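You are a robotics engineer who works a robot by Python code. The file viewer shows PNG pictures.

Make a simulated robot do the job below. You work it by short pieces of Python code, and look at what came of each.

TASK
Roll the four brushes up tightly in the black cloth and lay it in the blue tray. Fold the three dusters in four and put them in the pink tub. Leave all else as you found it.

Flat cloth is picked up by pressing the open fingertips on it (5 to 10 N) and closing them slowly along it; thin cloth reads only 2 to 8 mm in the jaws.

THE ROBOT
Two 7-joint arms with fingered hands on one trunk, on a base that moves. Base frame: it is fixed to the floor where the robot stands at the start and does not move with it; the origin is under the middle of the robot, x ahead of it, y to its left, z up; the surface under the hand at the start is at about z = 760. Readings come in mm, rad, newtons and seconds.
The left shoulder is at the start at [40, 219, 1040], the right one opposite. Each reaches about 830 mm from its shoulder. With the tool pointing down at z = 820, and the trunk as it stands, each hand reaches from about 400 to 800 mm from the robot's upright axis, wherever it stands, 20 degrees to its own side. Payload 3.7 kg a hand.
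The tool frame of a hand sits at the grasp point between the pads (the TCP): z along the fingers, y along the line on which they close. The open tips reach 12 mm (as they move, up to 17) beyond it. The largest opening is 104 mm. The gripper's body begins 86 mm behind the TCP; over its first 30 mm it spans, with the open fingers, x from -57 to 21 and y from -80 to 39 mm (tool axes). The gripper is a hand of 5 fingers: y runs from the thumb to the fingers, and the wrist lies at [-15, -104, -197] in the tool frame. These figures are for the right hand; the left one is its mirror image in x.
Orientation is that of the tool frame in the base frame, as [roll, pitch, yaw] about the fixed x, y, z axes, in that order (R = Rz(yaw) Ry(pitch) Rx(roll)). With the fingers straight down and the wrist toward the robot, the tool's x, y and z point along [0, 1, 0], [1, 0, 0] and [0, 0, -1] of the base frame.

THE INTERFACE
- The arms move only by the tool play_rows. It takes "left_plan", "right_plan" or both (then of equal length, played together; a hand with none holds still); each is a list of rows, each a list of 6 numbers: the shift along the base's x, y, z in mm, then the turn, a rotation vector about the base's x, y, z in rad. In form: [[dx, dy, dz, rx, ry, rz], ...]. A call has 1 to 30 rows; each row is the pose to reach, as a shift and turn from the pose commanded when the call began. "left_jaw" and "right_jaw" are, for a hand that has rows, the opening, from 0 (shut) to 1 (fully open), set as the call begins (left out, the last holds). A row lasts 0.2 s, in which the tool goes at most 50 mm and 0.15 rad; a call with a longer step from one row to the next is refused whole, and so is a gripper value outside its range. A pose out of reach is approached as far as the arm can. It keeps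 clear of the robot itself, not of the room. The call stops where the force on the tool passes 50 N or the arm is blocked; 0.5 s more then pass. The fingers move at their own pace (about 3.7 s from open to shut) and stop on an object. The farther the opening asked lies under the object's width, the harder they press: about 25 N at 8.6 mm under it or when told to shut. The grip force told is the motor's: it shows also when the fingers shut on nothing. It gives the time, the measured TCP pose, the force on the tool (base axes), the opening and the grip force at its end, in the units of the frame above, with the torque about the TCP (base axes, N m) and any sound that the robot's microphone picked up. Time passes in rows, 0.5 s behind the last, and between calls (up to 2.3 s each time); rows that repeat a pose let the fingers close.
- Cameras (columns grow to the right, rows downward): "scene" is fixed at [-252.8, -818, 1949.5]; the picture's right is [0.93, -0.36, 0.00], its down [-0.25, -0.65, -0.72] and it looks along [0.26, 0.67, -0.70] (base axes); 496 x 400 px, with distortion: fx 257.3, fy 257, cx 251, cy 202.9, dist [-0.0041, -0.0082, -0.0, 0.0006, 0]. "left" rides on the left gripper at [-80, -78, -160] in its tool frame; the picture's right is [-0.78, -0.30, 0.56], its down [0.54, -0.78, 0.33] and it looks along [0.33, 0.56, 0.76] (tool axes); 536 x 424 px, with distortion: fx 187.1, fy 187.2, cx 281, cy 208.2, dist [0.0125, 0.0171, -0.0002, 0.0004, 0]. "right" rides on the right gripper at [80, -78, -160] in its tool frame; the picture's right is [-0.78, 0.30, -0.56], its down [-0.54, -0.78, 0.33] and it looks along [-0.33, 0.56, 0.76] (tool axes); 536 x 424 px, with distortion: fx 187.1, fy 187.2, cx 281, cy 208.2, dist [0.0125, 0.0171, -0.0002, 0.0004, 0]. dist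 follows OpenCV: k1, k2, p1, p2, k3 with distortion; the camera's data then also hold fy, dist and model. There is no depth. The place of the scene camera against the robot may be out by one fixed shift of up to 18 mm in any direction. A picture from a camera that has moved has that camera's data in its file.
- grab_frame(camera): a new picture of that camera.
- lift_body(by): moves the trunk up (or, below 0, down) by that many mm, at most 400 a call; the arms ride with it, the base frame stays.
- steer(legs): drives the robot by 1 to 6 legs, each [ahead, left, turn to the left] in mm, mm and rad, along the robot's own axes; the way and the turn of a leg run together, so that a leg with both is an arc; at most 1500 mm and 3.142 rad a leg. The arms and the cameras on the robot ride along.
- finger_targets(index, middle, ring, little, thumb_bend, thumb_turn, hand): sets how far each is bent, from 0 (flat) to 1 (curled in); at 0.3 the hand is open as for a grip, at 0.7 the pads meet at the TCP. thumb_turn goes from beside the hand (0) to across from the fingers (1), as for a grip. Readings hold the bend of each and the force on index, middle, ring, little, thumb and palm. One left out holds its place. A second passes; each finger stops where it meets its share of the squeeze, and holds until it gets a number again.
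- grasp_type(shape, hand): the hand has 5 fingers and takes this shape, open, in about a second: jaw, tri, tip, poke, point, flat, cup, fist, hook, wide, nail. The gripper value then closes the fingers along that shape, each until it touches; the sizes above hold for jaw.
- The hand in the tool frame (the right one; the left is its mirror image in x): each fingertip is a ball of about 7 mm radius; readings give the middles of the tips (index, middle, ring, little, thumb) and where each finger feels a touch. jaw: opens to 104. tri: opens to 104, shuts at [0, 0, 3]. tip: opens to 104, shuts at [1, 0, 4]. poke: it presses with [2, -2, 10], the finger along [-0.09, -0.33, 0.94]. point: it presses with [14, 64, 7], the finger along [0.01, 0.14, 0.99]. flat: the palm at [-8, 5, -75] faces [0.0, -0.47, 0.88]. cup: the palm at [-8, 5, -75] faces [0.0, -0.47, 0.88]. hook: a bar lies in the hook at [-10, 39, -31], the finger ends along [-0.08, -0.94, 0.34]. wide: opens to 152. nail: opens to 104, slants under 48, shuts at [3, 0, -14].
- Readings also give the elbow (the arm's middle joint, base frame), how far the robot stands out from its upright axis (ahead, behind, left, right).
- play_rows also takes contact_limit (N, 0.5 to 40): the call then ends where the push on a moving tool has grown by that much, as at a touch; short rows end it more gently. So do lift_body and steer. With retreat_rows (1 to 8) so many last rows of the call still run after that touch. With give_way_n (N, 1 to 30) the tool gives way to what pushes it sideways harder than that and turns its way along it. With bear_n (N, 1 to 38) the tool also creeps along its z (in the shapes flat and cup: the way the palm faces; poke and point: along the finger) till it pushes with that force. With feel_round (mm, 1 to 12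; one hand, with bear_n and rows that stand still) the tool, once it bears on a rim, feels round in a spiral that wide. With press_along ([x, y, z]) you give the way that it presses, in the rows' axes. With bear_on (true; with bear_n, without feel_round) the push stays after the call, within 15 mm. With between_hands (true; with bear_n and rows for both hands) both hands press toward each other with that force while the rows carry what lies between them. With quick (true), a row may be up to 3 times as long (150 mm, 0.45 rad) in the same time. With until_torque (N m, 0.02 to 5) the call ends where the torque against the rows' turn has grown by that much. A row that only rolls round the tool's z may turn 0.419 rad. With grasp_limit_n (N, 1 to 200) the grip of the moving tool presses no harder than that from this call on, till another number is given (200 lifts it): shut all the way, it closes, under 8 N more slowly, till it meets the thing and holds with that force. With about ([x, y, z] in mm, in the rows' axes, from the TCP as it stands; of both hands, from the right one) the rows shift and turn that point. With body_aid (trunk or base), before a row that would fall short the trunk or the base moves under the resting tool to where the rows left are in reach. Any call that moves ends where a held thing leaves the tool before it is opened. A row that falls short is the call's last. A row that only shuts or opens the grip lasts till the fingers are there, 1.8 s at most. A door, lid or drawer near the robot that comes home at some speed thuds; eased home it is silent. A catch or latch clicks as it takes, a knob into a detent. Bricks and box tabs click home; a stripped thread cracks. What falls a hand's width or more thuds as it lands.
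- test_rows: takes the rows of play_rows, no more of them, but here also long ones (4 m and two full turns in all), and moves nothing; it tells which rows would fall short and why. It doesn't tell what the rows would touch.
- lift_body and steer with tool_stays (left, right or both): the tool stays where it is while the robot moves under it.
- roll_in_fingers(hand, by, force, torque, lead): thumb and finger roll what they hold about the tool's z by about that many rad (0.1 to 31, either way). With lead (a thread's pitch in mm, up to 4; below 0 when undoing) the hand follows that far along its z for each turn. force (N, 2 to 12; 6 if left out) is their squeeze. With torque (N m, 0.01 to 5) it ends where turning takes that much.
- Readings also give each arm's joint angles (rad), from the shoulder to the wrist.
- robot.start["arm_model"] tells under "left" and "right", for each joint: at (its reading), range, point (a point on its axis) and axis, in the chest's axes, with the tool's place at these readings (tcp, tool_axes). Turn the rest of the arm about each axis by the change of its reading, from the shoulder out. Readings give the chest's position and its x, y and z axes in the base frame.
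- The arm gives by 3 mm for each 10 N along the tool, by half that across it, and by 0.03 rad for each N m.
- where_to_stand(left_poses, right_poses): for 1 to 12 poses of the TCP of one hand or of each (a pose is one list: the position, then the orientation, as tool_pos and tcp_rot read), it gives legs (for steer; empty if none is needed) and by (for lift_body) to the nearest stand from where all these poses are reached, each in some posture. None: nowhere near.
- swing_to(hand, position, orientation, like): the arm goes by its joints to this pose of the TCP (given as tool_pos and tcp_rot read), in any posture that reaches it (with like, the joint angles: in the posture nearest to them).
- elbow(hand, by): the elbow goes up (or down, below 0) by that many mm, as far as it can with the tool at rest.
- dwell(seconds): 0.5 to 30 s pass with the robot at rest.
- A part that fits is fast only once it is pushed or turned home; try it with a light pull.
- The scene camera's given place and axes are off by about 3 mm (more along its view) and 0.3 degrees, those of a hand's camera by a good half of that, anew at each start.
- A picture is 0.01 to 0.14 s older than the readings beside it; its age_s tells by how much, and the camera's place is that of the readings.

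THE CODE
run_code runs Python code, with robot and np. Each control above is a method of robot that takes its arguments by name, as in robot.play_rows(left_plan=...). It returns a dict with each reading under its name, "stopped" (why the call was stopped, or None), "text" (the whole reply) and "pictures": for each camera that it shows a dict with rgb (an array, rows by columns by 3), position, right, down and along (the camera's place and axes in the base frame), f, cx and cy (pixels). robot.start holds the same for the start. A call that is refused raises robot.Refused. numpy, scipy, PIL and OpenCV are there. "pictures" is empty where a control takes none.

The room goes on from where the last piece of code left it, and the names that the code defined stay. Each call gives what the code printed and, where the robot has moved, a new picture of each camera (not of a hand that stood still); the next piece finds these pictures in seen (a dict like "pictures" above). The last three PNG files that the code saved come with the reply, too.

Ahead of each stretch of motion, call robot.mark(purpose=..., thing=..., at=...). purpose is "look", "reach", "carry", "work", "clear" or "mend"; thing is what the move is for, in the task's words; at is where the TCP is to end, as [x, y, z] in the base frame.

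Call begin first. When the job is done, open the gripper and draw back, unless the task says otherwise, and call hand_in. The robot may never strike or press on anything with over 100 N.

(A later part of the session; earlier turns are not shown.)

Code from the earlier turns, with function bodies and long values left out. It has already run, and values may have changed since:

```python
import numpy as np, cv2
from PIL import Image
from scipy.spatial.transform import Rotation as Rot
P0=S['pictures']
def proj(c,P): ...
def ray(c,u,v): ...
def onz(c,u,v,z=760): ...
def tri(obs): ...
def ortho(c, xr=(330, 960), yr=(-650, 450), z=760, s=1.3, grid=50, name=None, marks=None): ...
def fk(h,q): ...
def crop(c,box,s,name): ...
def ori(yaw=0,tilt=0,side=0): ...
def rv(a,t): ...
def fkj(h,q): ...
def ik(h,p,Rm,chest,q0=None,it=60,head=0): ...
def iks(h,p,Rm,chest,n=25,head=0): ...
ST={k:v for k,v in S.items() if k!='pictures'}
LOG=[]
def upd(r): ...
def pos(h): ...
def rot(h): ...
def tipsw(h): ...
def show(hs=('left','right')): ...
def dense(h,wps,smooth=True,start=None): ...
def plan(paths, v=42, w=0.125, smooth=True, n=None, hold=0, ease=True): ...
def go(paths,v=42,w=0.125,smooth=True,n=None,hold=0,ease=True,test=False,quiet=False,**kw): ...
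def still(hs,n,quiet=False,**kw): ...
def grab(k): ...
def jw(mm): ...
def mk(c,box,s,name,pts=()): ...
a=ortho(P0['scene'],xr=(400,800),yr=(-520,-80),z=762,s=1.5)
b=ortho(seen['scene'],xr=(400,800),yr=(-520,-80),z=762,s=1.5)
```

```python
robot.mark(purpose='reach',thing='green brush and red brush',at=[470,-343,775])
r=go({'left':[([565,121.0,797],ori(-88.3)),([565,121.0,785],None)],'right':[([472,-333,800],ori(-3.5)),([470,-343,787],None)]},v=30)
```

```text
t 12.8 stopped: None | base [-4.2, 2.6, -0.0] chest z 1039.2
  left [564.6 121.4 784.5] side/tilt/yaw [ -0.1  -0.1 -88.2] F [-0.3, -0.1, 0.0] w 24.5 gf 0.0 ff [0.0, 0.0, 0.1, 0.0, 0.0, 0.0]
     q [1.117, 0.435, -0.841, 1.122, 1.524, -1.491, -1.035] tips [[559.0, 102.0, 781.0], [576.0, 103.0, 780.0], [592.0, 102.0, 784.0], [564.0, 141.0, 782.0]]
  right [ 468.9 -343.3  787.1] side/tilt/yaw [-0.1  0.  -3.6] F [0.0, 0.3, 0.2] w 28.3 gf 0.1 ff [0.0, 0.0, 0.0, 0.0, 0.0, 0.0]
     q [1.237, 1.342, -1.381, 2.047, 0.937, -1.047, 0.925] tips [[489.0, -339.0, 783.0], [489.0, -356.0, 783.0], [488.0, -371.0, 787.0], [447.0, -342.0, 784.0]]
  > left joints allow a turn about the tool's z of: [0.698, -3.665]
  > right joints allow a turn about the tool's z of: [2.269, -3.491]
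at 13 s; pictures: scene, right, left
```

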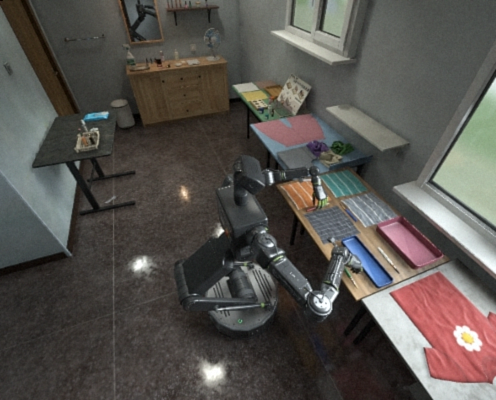

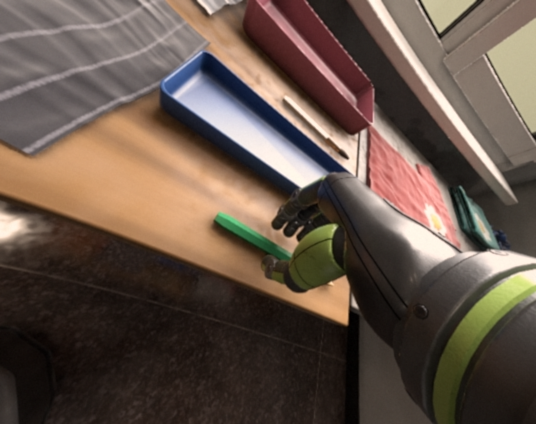

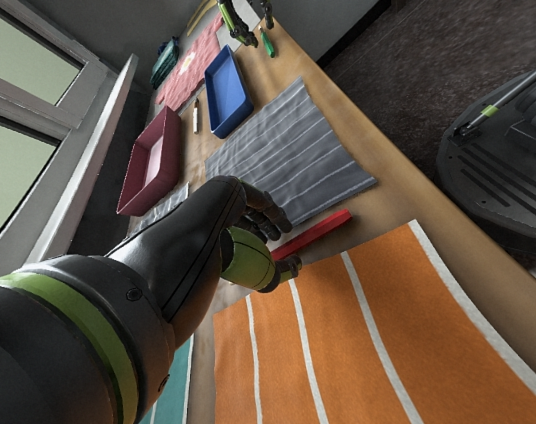

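```python
ortho(seen['right'],xr=(430,530),yr=(-470,-250),z=767,s=5.5,grid=10,name='b.png',marks=tipsw('right'))
ortho(seen['left'],xr=(480,680),yr=(40,190),z=767,s=5,grid=10,name='a.png',marks=tipsw('left'));
```

```text
at 13 s; pictures: b.png, a.png
```

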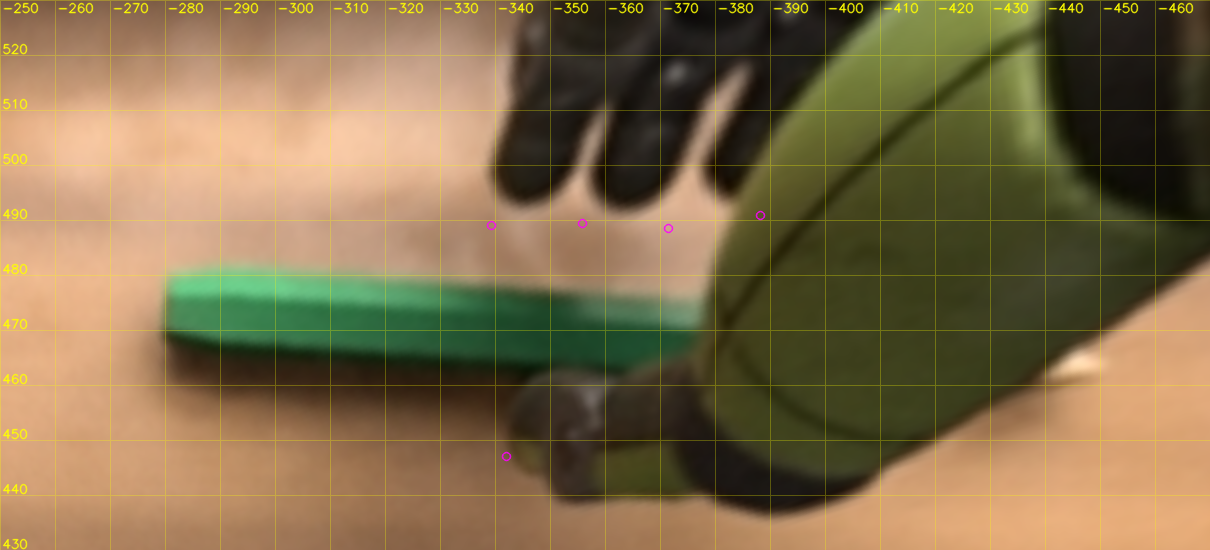

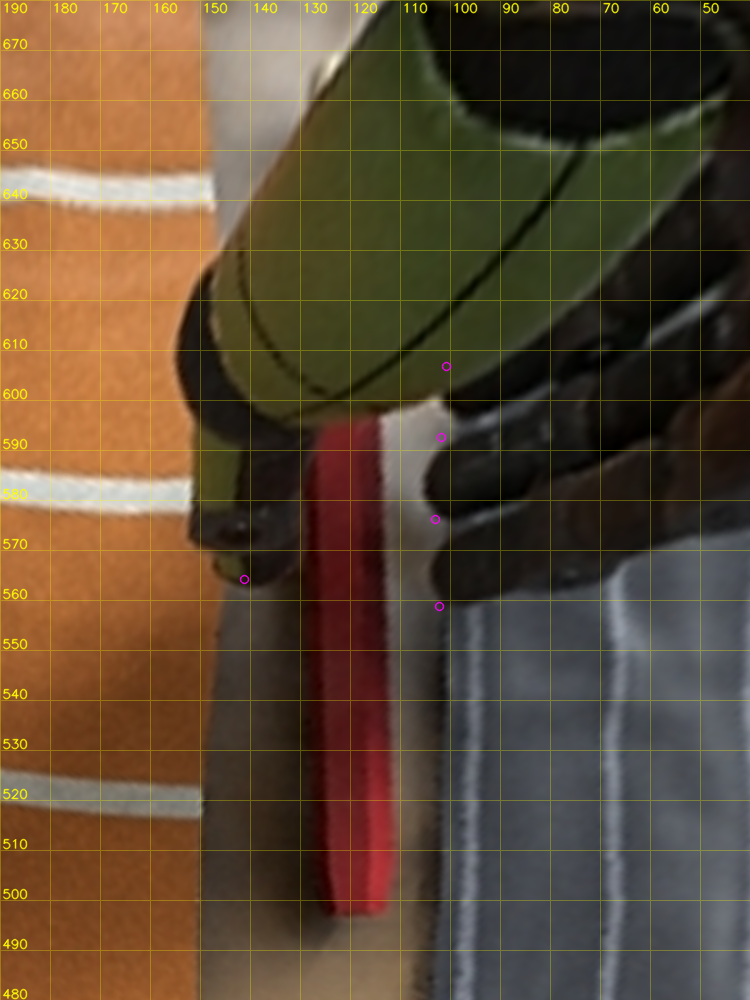

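```python
def touch(h,d,lim=2.0,step=3,dxy=(0,0),**kw):
    n=int(np.ceil(d/step))
    rows=[[dxy[0]*min(1,(i+1)/2),dxy[1]*min(1,(i+1)/2),-d*(i+1)/n,0,0,0] for i in range(n)]
    r=upd(robot.play_rows(**{h+'_plan':rows},contact_limit=lim,**kw));show((h,));return r
touch('left',19);touch('right',22,dxy=(1.5,0));
```

```text
t 14.6 stopped: stopped in row 6 (left hand): the force on the tool changed by as much as was asked; the commanded pose now lies on the row's line, as far along as the tool got | base [-4.2, 2.6, -0.0] chest z 1039.2
  left [565.  121.3 772.4] side/tilt/yaw [ -0.1  -0.  -88.2] F [0.0, 0.1, 0.5] w 24.5 gf 0.0 ff [0.1, 0.0, 0.0, 0.0, 0.1, 0.0]
     q [1.1, 0.429, -0.845, 1.108, 1.513, -1.475, -1.054] tips [[559.0, 102.0, 769.0], [576.0, 103.0, 768.0], [593.0, 102.0, 772.0], [564.0, 141.0, 770.0]]
  > left joints allow a turn about the tool's z of: [0.698, -3.665]
  > stopped in row 6 (left hand): the force on the tool changed by as much as was asked; the commanded pose now lies on the row's line, as far along as the tool got
t 16.7 stopped: stopped in row 8 (right hand): the force on the tool changed by as much as was asked; the commanded pose now lies on the row's line, as far along as the tool got | base [-4.2, 2.6, -0.0] chest z 1039.2
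  right [ 471.1 -342.9  770.3] side/tilt/yaw [-0.1  0.  -3.6] F [0.0, 0.6, 2.0] w 28.5 gf 0.0 ff [0.0, 1.3, 0.0, 0.0, 0.2, 0.0]
     q [1.201, 1.328, -1.395, 2.028, 0.894, -1.012, 0.944] tips [[491.0, -339.0, 767.0], [492.0, -356.0, 766.0], [491.0, -371.0, 770.0], [449.0, -342.0, 767.0]]
  > right joints allow a turn about the tool's z of: [2.269, -3.491]
  > stopped in row 8 (right hand): the force on the tool changed by as much as was asked; the commanded pose now lies on the row's line, as far along as the tool got
at 17 s; pictures: scene, right, left
```

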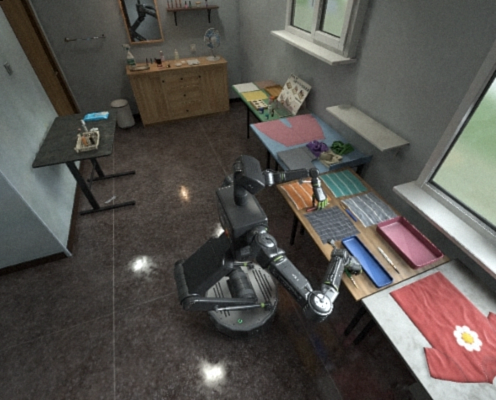

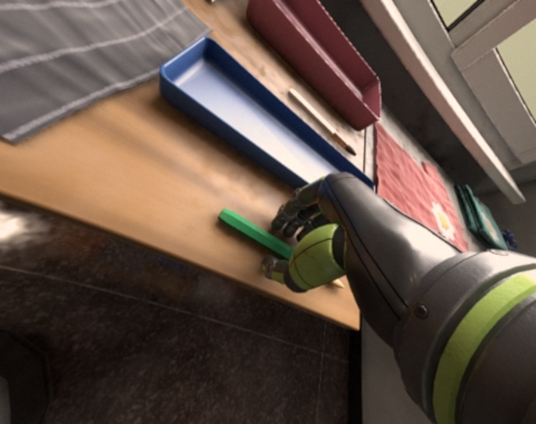

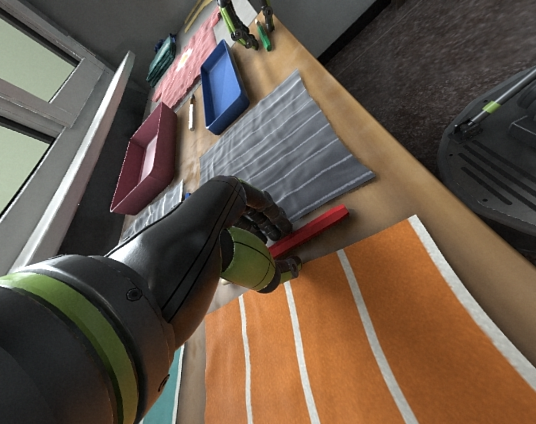

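```python
r=upd(robot.play_rows(left_plan=[[0,0,.3,0,0,0]]*7,right_plan=[[0,0,1.0,0,0,0]]*7,left_jaw=0,right_jaw=0,grasp_limit_n=8));show()
```

```text
t 18.5 stopped: None | base [-4.2, 2.6, -0.0] chest z 1039.2
  left [565.  121.4 773.5] side/tilt/yaw [ -0.1  -0.1 -88.2] F [0.0, -0.2, 1.7] w 9.7 gf 4.6 ff [3.2, 0.3, 1.1, 0.0, 3.8, 0.0]
     q [1.101, 0.429, -0.843, 1.108, 1.515, -1.477, -1.054] tips [[560.0, 111.0, 770.0], [576.0, 113.0, 770.0], [593.0, 116.0, 772.0], [565.0, 136.0, 771.0]]
  right [ 470.4 -342.2  771.6] side/tilt/yaw [-0.1  0.  -3.6] F [0.1, 0.6, 2.1] w 8.7 gf 4.4 ff [2.1, 1.9, 1.2, 0.0, 5.2, 0.0]
     q [1.203, 1.33, -1.393, 2.033, 0.895, -1.018, 0.946] tips [[481.0, -338.0, 767.0], [479.0, -353.0, 768.0], [475.0, -371.0, 771.0], [455.0, -341.0, 768.0]]
  > left joints allow a turn about the tool's z of: [0.698, -3.665]
  > right joints allow a turn about the tool's z of: [2.269, -3.491]
at 19 s; pictures: scene, right, left
```

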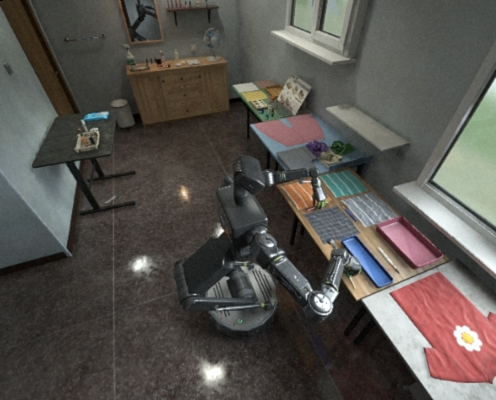

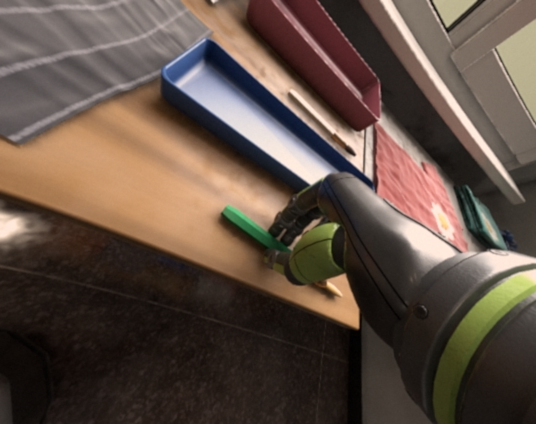

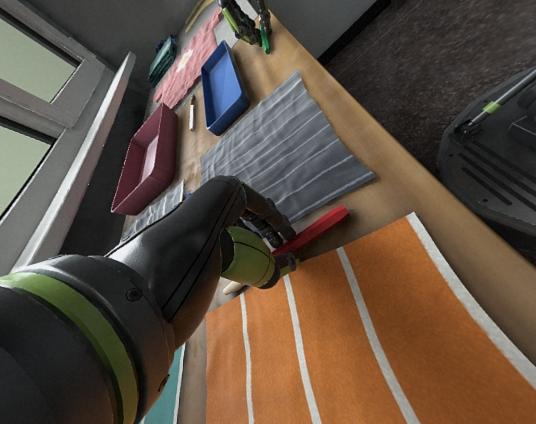

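```python
robot.mark(purpose='carry',thing='red brush and green brush to the black cloth',at=[537,-26,775])
pl,pr=pos('left'),pos('right')
r=go({'left':[(pl+[0,0,25],rot('left')),([553,60,812],ori(-55)),([537,-26,795],ori(-7))],
      'right':[(pr+[0,0,25],rot('right')),([480,-320,812],ori(0)),([505,-290,815],ori(6))]},v=35)
```

```text
t 19.6 stopped: stopped in row 3 (left hand): the held thing left the tool; the commanded pose is now the measured one | base [-4.2, 2.6, -0.0] chest z 1039.2
  left [563.3 112.4 805.4] side/tilt/yaw [  0.1   0.1 -78.9] F [-0.7, 0.0, -0.1] w 0.0 gf 5.9 ff [0.1, 0.0, 0.1, 0.1, 0.1, 0.0]
     q [1.108, 0.466, -0.827, 1.257, 1.457, -1.436, -0.794] tips [[558.0, 107.0, 800.0], [575.0, 111.0, 801.0], [592.0, 114.0, 806.0], [562.0, 119.0, 802.0]]
  right [ 471.5 -338.9  803.7] side/tilt/yaw [ 0.1  0.1 -2.6] F [0.2, 0.3, 0.5] w 0.0 gf 7.1 ff [0.1, 0.0, 0.0, 0.0, 0.0, 0.0]
     q [1.257, 1.335, -1.344, 2.049, 0.986, -1.084, 0.883] tips [[477.0, -333.0, 800.0], [475.0, -350.0, 799.0], [473.0, -367.0, 804.0], [465.0, -338.0, 801.0]]
  > left joints allow a turn about the tool's z of: [0.873, -3.491]
  > right joints allow a turn about the tool's z of: [2.269, -3.491]
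  > stopped in row 3 (left hand): the held thing left the tool; the commanded pose is now the measured one
at 20 s; pictures: scene, right, left
```

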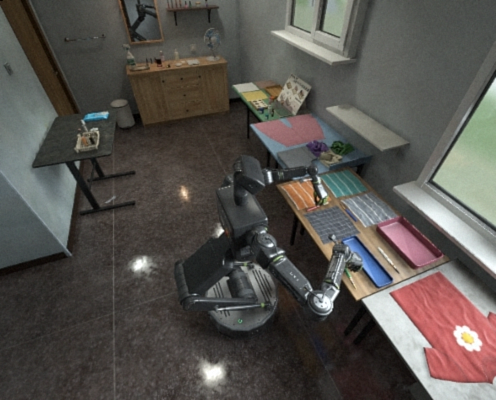

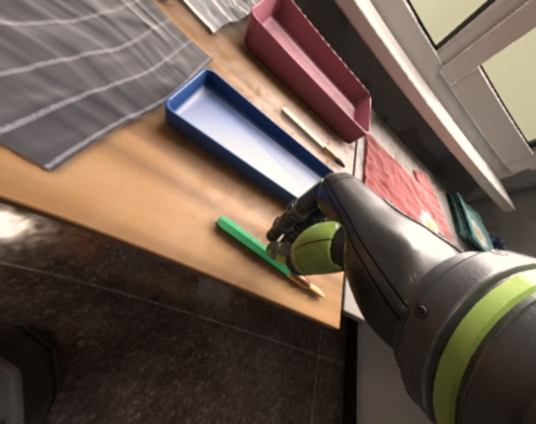

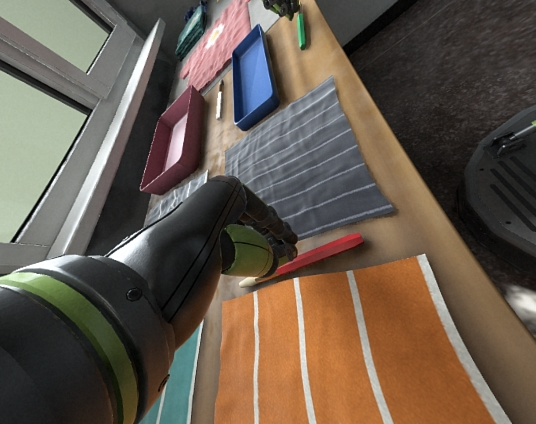

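```python
ortho(seen['right'],xr=(420,530),yr=(-470,-250),z=766,s=5.5,grid=10,name='b.png')
ortho(seen['left'],xr=(480,690),yr=(40,190),z=767,s=5,grid=10,name='a.png')
robot.mark(purpose='mend',thing='red brush and green brush',at=[575,124,765])
for h in ('left','right'):
    r=upd(robot.grasp_type(shape='nail',hand=h));show((h,));print(ST[h+'_fingertips'],ST[h+'_bend'])
```

```text
t 20.5 stopped: None | base [-4.2, 2.6, -0.0] chest z 1039.2
  left [563.2 112.2 805.5] side/tilt/yaw [  0.1   0.1 -79. ] F [-0.6, 0.3, 0.5] w 94.8 gf 0.0 ff [0.1, 0.0, 0.1, 0.0, 0.1, 0.1]
     q [1.11, 0.464, -0.827, 1.257, 1.457, -1.438, -0.796] tips [[571.0, 62.0, 801.0], [571.0, 117.0, 850.0], [585.0, 125.0, 857.0], [553.0, 166.0, 803.0]]
[[-1.4, 50.6, 4.9], [8.3, -3.0, -44.6], [23.9, -9.0, -51.6], [36.1, -9.0, -58.6], [0.1, -55.0, 2.5]] [0.35, 0.92, 0.93, 0.94, 0.3, 0.98]
t 21.5 stopped: None | base [-4.2, 2.6, -0.0] chest z 1039.2
  right [ 471.5 -339.   803.6] side/tilt/yaw [ 0.   0.1 -2.7] F [0.2, 0.3, 0.4] w 94.4 gf 0.0 ff [0.0, 0.0, 0.0, 0.0, 0.0, 0.0]
     q [1.257, 1.337, -1.344, 2.049, 0.986, -1.084, 0.885] tips [[526.0, -339.0, 799.0], [467.0, -348.0, 848.0], [463.0, -362.0, 857.0], [415.0, -337.0, 802.0]]
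[[2.5, 54.9, 4.1], [-9.6, -4.3, -43.9], [-23.8, -7.8, -53.0], [-36.3, -9.1, -58.0], [-0.4, -56.8, 1.4]] [0.33, 0.92, 0.94, 0.94, 0.34, 0.99]
at 22 s; pictures: scene, right, left, b.png, a.png
```

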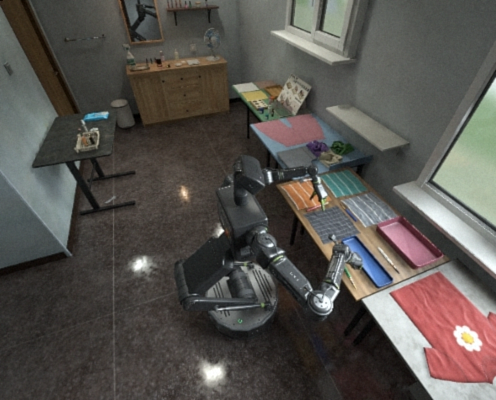

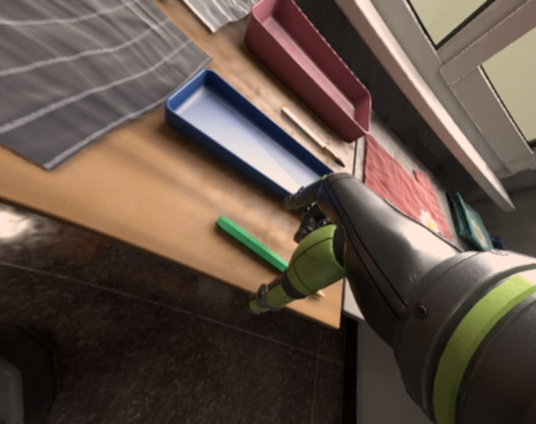

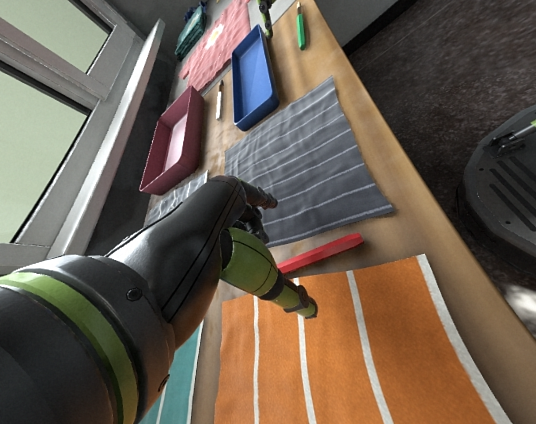

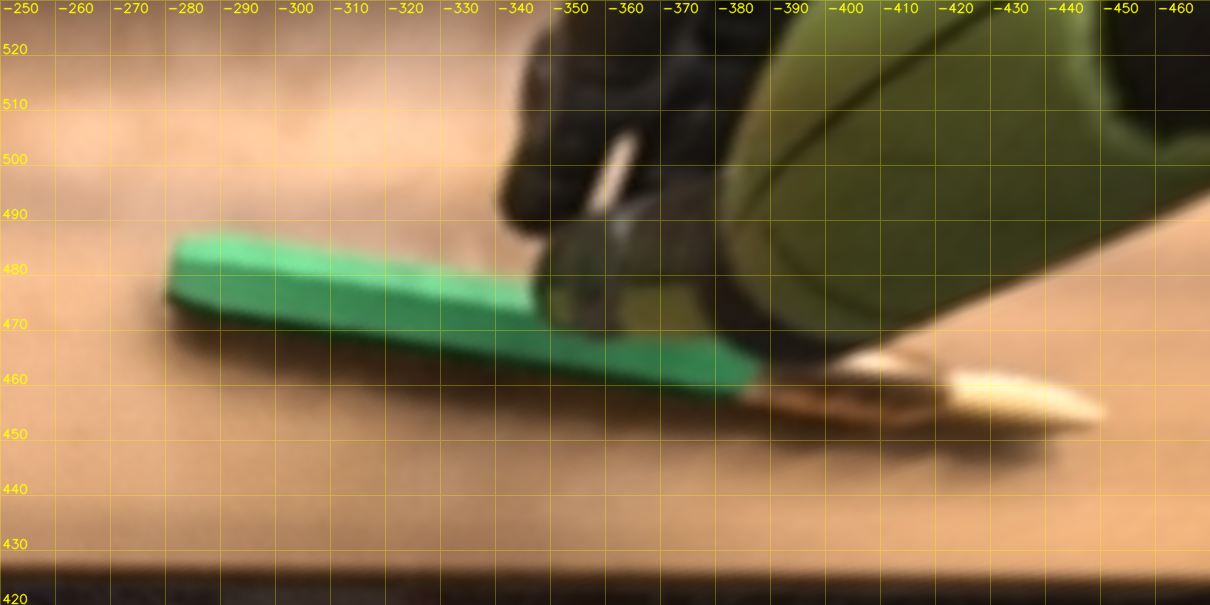

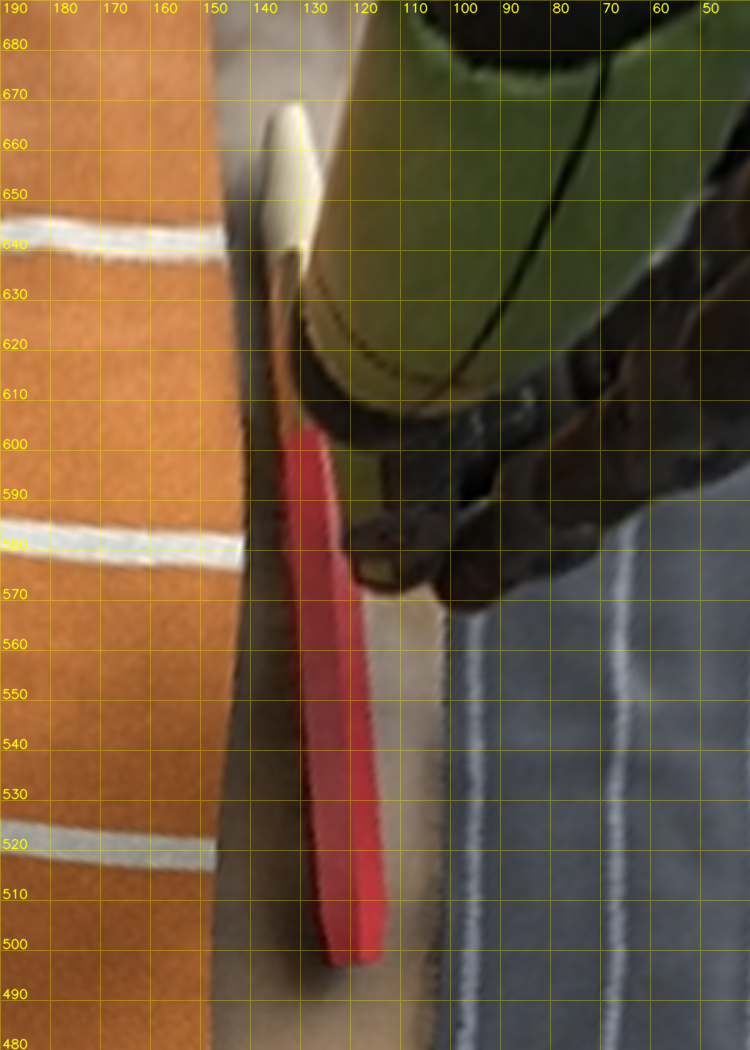

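```python
r=go({'left':[([574,124,790],ori(-85.8))],'right':[([468.8,-361,790],ori(-8.3))]},n=6,hold=9,left_jaw=jw(21),right_jaw=jw(24))
for h in ('left','right'): print(ST[h+'_fingertips'],ST[h+'_bend'])
mk(seen['left'],(200,160,400,320),6,'c.png',list(tipsw('left')))
```

```text
t 25.1 stopped: None | base [-4.2, 2.6, -0.0] chest z 1039.2
  left [574.  123.7 790.6] side/tilt/yaw [  0.    0.1 -85.6] F [-0.2, -0.2, -0.3] w 20.3 gf 0.0 ff [0.1, 0.0, 0.0, 0.0, 0.0, 0.1]
     q [1.133, 0.424, -0.829, 1.094, 1.501, -1.485, -1.011] tips [[572.0, 107.0, 804.0], [582.0, 128.0, 837.0], [599.0, 132.0, 845.0], [571.0, 142.0, 805.0]]
  right [ 468.7 -360.8  790.6] side/tilt/yaw [ 0.2 -0.  -8.1] F [0.0, 0.4, 0.2] w 23.0 gf 0.0 ff [0.0, 0.1, 0.0, 0.0, 0.1, 0.0]
     q [1.22, 1.365, -1.353, 2.035, 0.932, -1.07, 0.965] tips [[487.0, -360.0, 803.0], [463.0, -370.0, 837.0], [458.0, -384.0, 845.0], [450.0, -356.0, 805.0]]
  > left joints allow a turn about the tool's z of: [0.698, -3.491]
  > right joints allow a turn about the tool's z of: [2.269, -3.491]
[[-3.4, 16.4, -13.8], [8.4, -3.9, -46.7], [25.7, -6.8, -54.7], [35.4, -8.4, -62.3], [-1.5, -18.4, -14.7]] [0.72, 0.93, 0.95, 0.96, 0.5, 1.0]
[[3.1, 18.5, -12.8], [-9.5, -3.9, -46.9], [-24.8, -7.7, -54.8], [-36.7, -8.1, -61.3], [1.9, -19.0, -14.4]] [0.71, 0.93, 0.95, 0.96, 0.5, 1.0]
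at 25 s; pictures: scene, right, left, c.png
```

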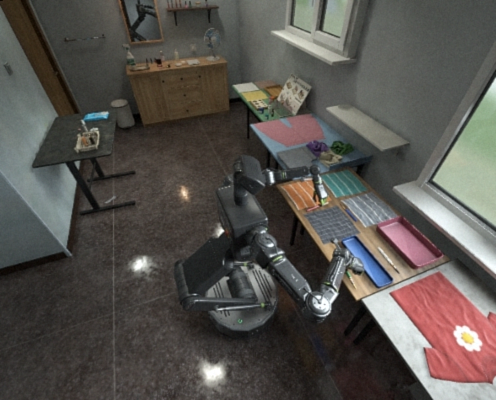

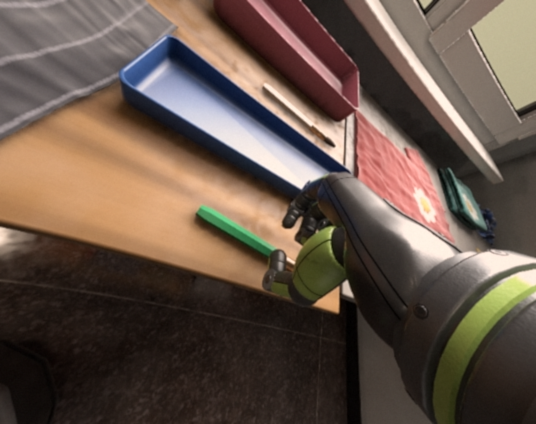

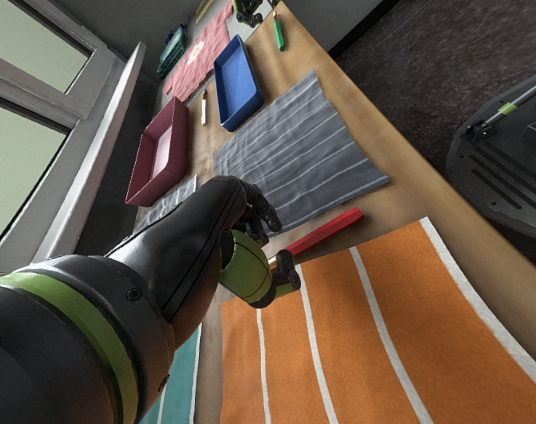

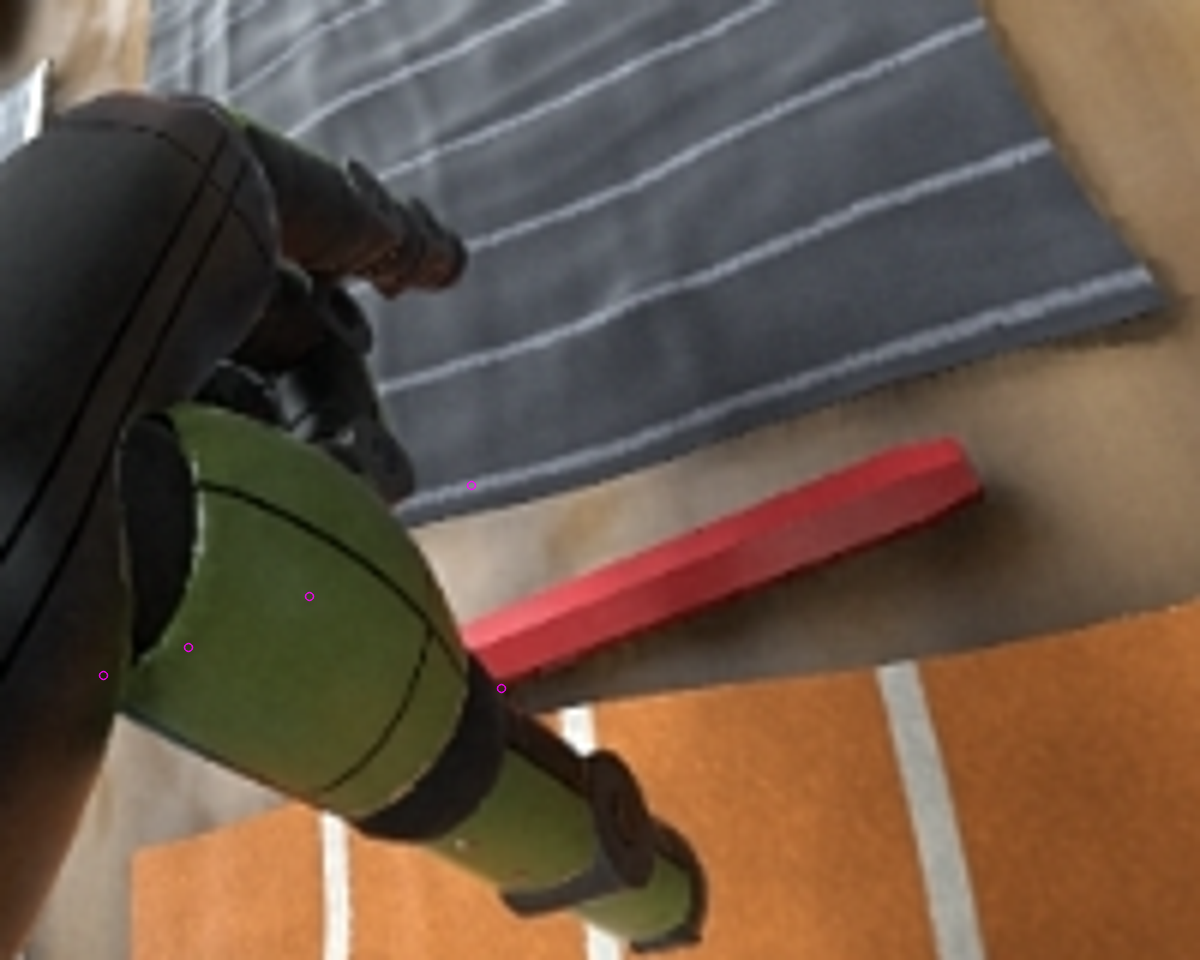

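```python
r=go({'left':[([574,122.8,759],None)],'right':[([468.9,-360.8,757.5],None)]},v=12,quiet=True);show()
still(('left','right'),4,bear_n=3)
r=still(('left','right'),6,bear_n=3,left_jaw=0,right_jaw=0,grasp_limit_n=5)
mk(r['pictures']['left'],(200,160,400,320),5,'c.png',list(tipsw('left')))
mk(r['pictures']['right'],(180,160,380,320),5,'d.png',list(tipsw('right')))
```

```text
t 26.4 stopped: None | base [-4.2, 2.6, -0.0] chest z 1039.2
  left [574.  123.5 758.2] side/tilt/yaw [  0.    0.1 -85.6] F [-0.1, -0.1, 0.2] w 20.3 gf 0.1 ff [0.0, 0.0, 0.0, 0.0, 0.1, 0.1]
     q [1.084, 0.414, -0.836, 1.066, 1.482, -1.44, -1.056] tips [[572.0, 107.0, 772.0], [582.0, 128.0, 805.0], [599.0, 132.0, 813.0], [571.0, 142.0, 773.0]]
  right [ 468.8 -361.1  756.9] side/tilt/yaw [ 0.2 -0.  -8.1] F [-0.1, 0.4, 0.4] w 23.0 gf 0.0 ff [0.0, 0.0, 0.0, 0.1, 0.0, 0.0]
     q [1.15, 1.347, -1.382, 2.011, 0.846, -1.0, 1.014] tips [[488.0, -361.0, 770.0], [464.0, -370.0, 804.0], [458.0, -385.0, 812.0], [450.0, -357.0, 771.0]]
  > left joints allow a turn about the tool's z of: [0.698, -3.491]
  > right joints allow a turn about the tool's z of: [2.269, -3.491]
t 27.7 stopped: None | base [-4.2, 2.6, -0.0] chest z 1039.2
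  left [574.3 122.6 753.5] side/tilt/yaw [  0.    0.1 -85.6] F [-0.2, -0.2, 0.2] w 20.3 gf 0.0 ff [0.1, 0.1, 0.0, 0.0, 0.1, 0.0]
     q [1.079, 0.408, -0.836, 1.059, 1.478, -1.433, -1.065] tips [[572.0, 106.0, 767.0], [582.0, 127.0, 800.0], [599.0, 131.0, 808.0], [571.0, 141.0, 768.0]]
  right [ 469.5 -360.7  751.8] side/tilt/yaw [ 0.1 -0.  -8.1] F [-0.1, 0.1, 0.5] w 23.0 gf 0.0 ff [0.1, 0.0, 0.0, 0.0, 0.1, 0.1]
     q [1.14, 1.342, -1.388, 2.004, 0.834, -0.991, 1.023] tips [[488.0, -360.0, 765.0], [464.0, -370.0, 799.0], [458.0, -384.0, 807.0], [451.0, -356.0, 766.0]]
  > left joints allow a turn about the tool's z of: [0.524, -3.491]
  > right joints allow a turn about the tool's z of: [2.269, -3.491]
t 30.3 stopped: None | base [-4.2, 2.6, -0.0] chest z 1039.2
  left [573.9 123.5 753.1] side/tilt/yaw [  0.    0.1 -85.6] F [-0.7, 0.9, 2.6] w 10.6 gf 5.2 ff [5.0, 0.0, 0.0, 0.0, 6.2, 0.0]
     q [1.077, 0.41, -0.836, 1.059, 1.478, -1.433, -1.066] tips [[571.0, 112.0, 768.0], [583.0, 127.0, 810.0], [599.0, 131.0, 816.0], [569.0, 137.0, 768.0]]
  right [ 469.1 -360.8  751.9] side/tilt/yaw [ 0.2 -0.1 -8.1] F [0.6, 0.3, 3.0] w 10.1 gf 5.1 ff [5.5, 0.0, 0.0, 0.1, 5.0, 0.0]
     q [1.138, 1.342, -1.386, 2.004, 0.833, -0.99, 1.023] tips [[482.0, -359.0, 765.0], [465.0, -370.0, 809.0], [459.0, -385.0, 815.0], [455.0, -356.0, 768.0]]
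  > left joints allow a turn about the tool's z of: [0.524, -3.491]
  > right joints allow a turn about the tool's z of: [2.269, -3.491]
Traceback (most recent call last):
  File "code20", line 5, in <module>
    mk(r['pictures']['left'],(200,160,400,320),5,'c.png',list(tipsw('left')))
       ~~~~~~~~~~~~~^^^^^^^^
KeyError: 'left'
at 30 s; pictures: scene, right, left
```

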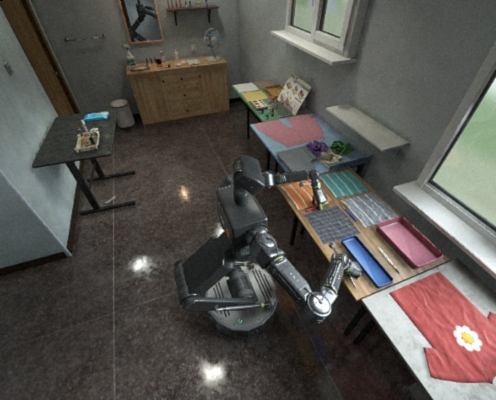

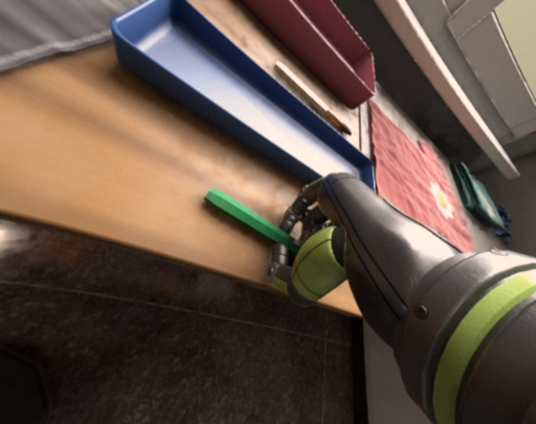

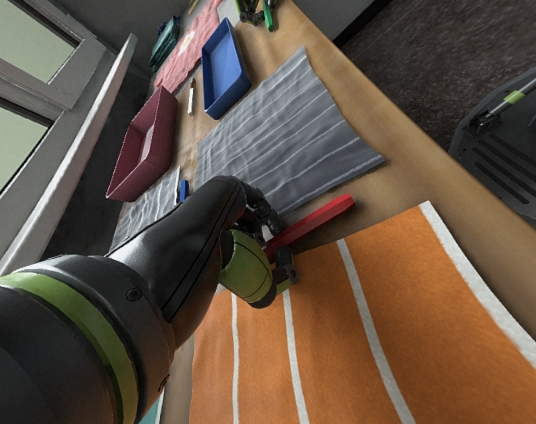

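```python
robot.mark(purpose='carry',thing='red brush and green brush to the black cloth',at=[537,-12,757])
rows=[[0,0,z,0,0,0] for z in (4,11,19,27)]
r=upd(robot.play_rows(left_plan=rows,right_plan=rows));show()
cl,cr=grab('left'),grab('right')
mk(cl,(200,160,400,320),5,'c.png',list(tipsw('left')))
mk(cr,(180,160,380,320),5,'d.png',list(tipsw('right')))
```

```text
t 31.6 stopped: None | base [-4.2, 2.6, -0.0] chest z 1039.2
  left [574.1 123.6 778.3] side/tilt/yaw [  0.    0.1 -85.6] F [-0.2, 0.0, -0.3] w 10.4 gf 4.8 ff [4.5, 0.1, 0.0, 0.1, 4.0, 0.0]
     q [1.11, 0.417, -0.824, 1.086, 1.487, -1.471, -1.028] tips [[571.0, 113.0, 793.0], [583.0, 127.0, 835.0], [599.0, 131.0, 841.0], [569.0, 137.0, 793.0]]
  right [ 468.6 -361.4  778.4] side/tilt/yaw [ 0.2 -0.  -8.1] F [0.1, 0.3, 0.2] w 9.7 gf 4.2 ff [4.3, 0.1, 0.1, 0.1, 3.8, 0.1]
     q [1.18, 1.36, -1.347, 2.028, 0.901, -1.047, 0.981] tips [[480.0, -359.0, 791.0], [464.0, -370.0, 836.0], [459.0, -386.0, 841.0], [455.0, -356.0, 794.0]]
  > left joints allow a turn about the tool's z of: [0.698, -3.491]
  > right joints allow a turn about the tool's z of: [2.269, -3.491]
at 32 s; pictures: scene, right, left, c.png, d.png
```

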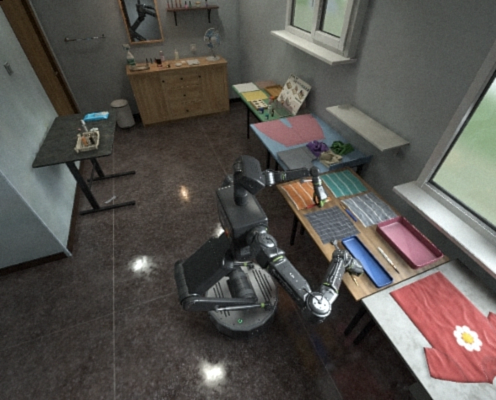

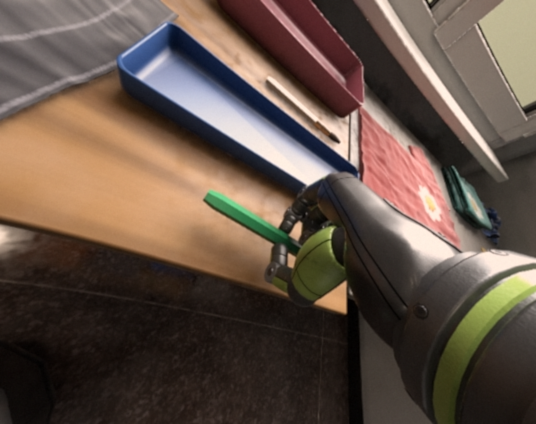

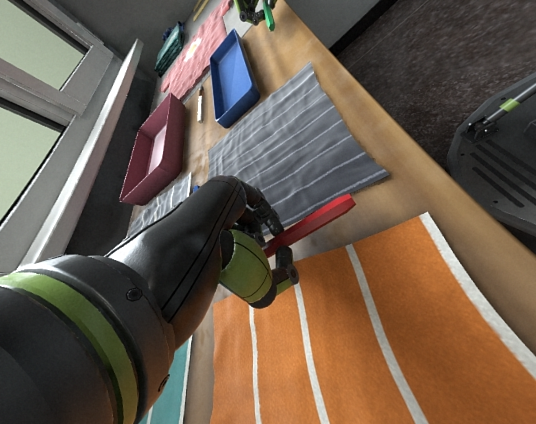

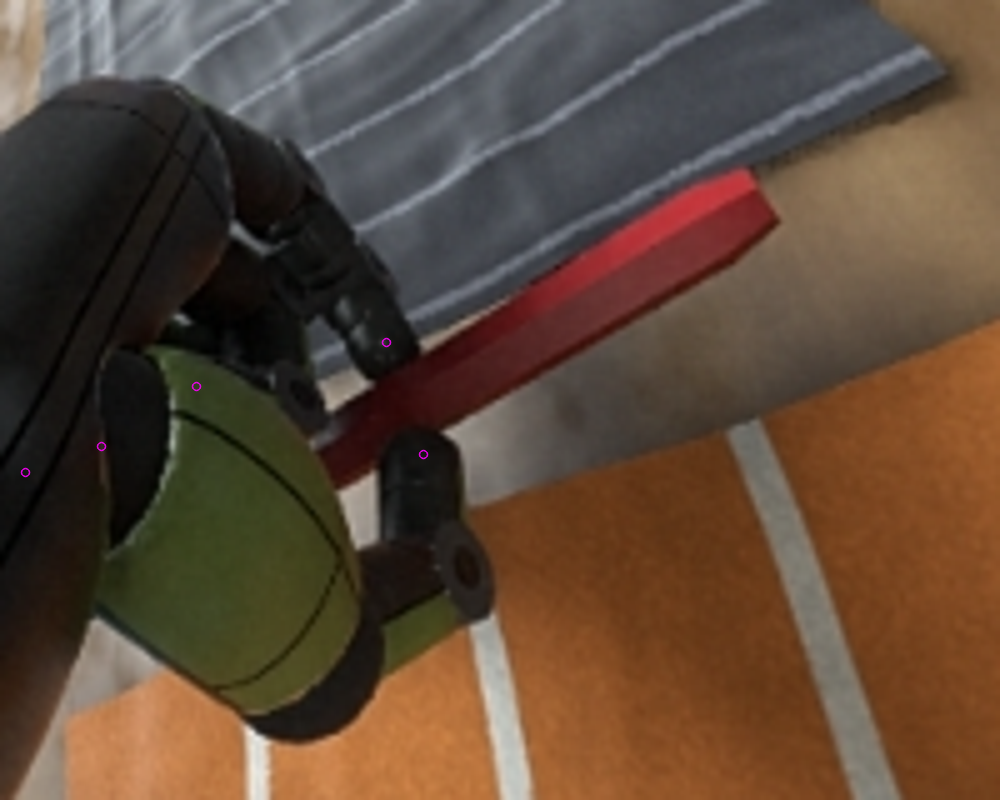

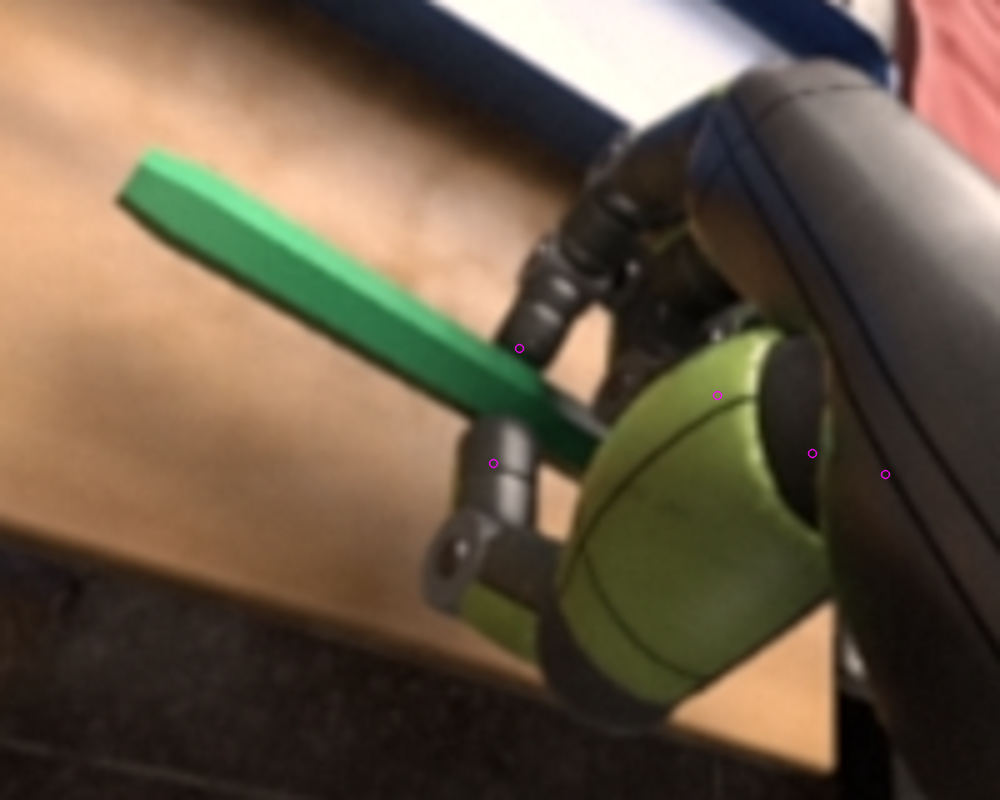

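```python
def inhand(h,c,u,v):
    t=tipsw(h);m=(t[0]+t[4])/2;e=onz(c,u,v,m[2]);d=e-m
    print(h,'grip',m,'end',e,'len',np.linalg.norm(d).round(1),'dir',np.degrees(np.arctan2(d[1],d[0])).round(1));return m,e
inhand('left',cl,352.5,198.5);inhand('right',cr,206.5,194.5)
r=go({'left':[([568,90,795],ori(-68)),([545,10,795],ori(-20)),([537,-16,775],ori(0))],
      'right':[([475,-340,797],ori(-6)),([490,-290,803],ori(-3)),([500,-265,805],ori(0))]},v=35)
cl=grab('left');ortho(cl,xr=(440,640),yr=(-170,130),z=761,s=4,grid=10,name='a.png')
ortho(cl,xr=(490,590),yr=(-110,60),z=tipsw('left')[0][2],s=6,grid=10,name='b.png',marks=tipsw('left')[[0,4]]);
```

```text
left grip [570.16 124.68 793.  ] end [496.16 122.38 793.  ] len 74.0 dir -178.2
right grip [ 467.51 -357.66  792.41] end [ 478.61 -280.37  792.41] len 78.1 dir 81.8
t 34.8 stopped: None | base [-4.2, 2.6, -0.0] chest z 1039.8
  left [537.  -16.7 774.5] side/tilt/yaw [ 0.2 -0.1  0. ] F [-0.2, 0.5, 0.0] w 10.3 gf 4.9 ff [4.5, 0.1, 0.0, 0.0, 4.1, 0.1]
     q [0.977, 0.14, -1.026, 1.604, 0.353, -1.658, 1.023] tips [[548.0, -21.0, 789.0], [534.0, -8.0, 832.0], [531.0, 8.0, 837.0], [523.0, -21.0, 789.0]]
  right [ 500.4 -264.8  804.9] side/tilt/yaw [ 0.1  0.2 -0.2] F [-0.2, 0.3, 0.1] w 10.1 gf 4.9 ff [4.7, 0.0, 0.0, 0.1, 4.5, 0.0]
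     q [1.248, 1.098, -1.3, 2.011, 0.909, -1.222, 0.976] tips [[512.0, -262.0, 819.0], [497.0, -274.0, 862.0], [495.0, -290.0, 869.0], [486.0, -262.0, 820.0]]
  > left joints allow a turn about the tool's z of: [2.269, -0.698]
  > right joints allow a turn about the tool's z of: [2.269, -3.491]
at 35 s; pictures: scene, right, left, a.png, b.png
```

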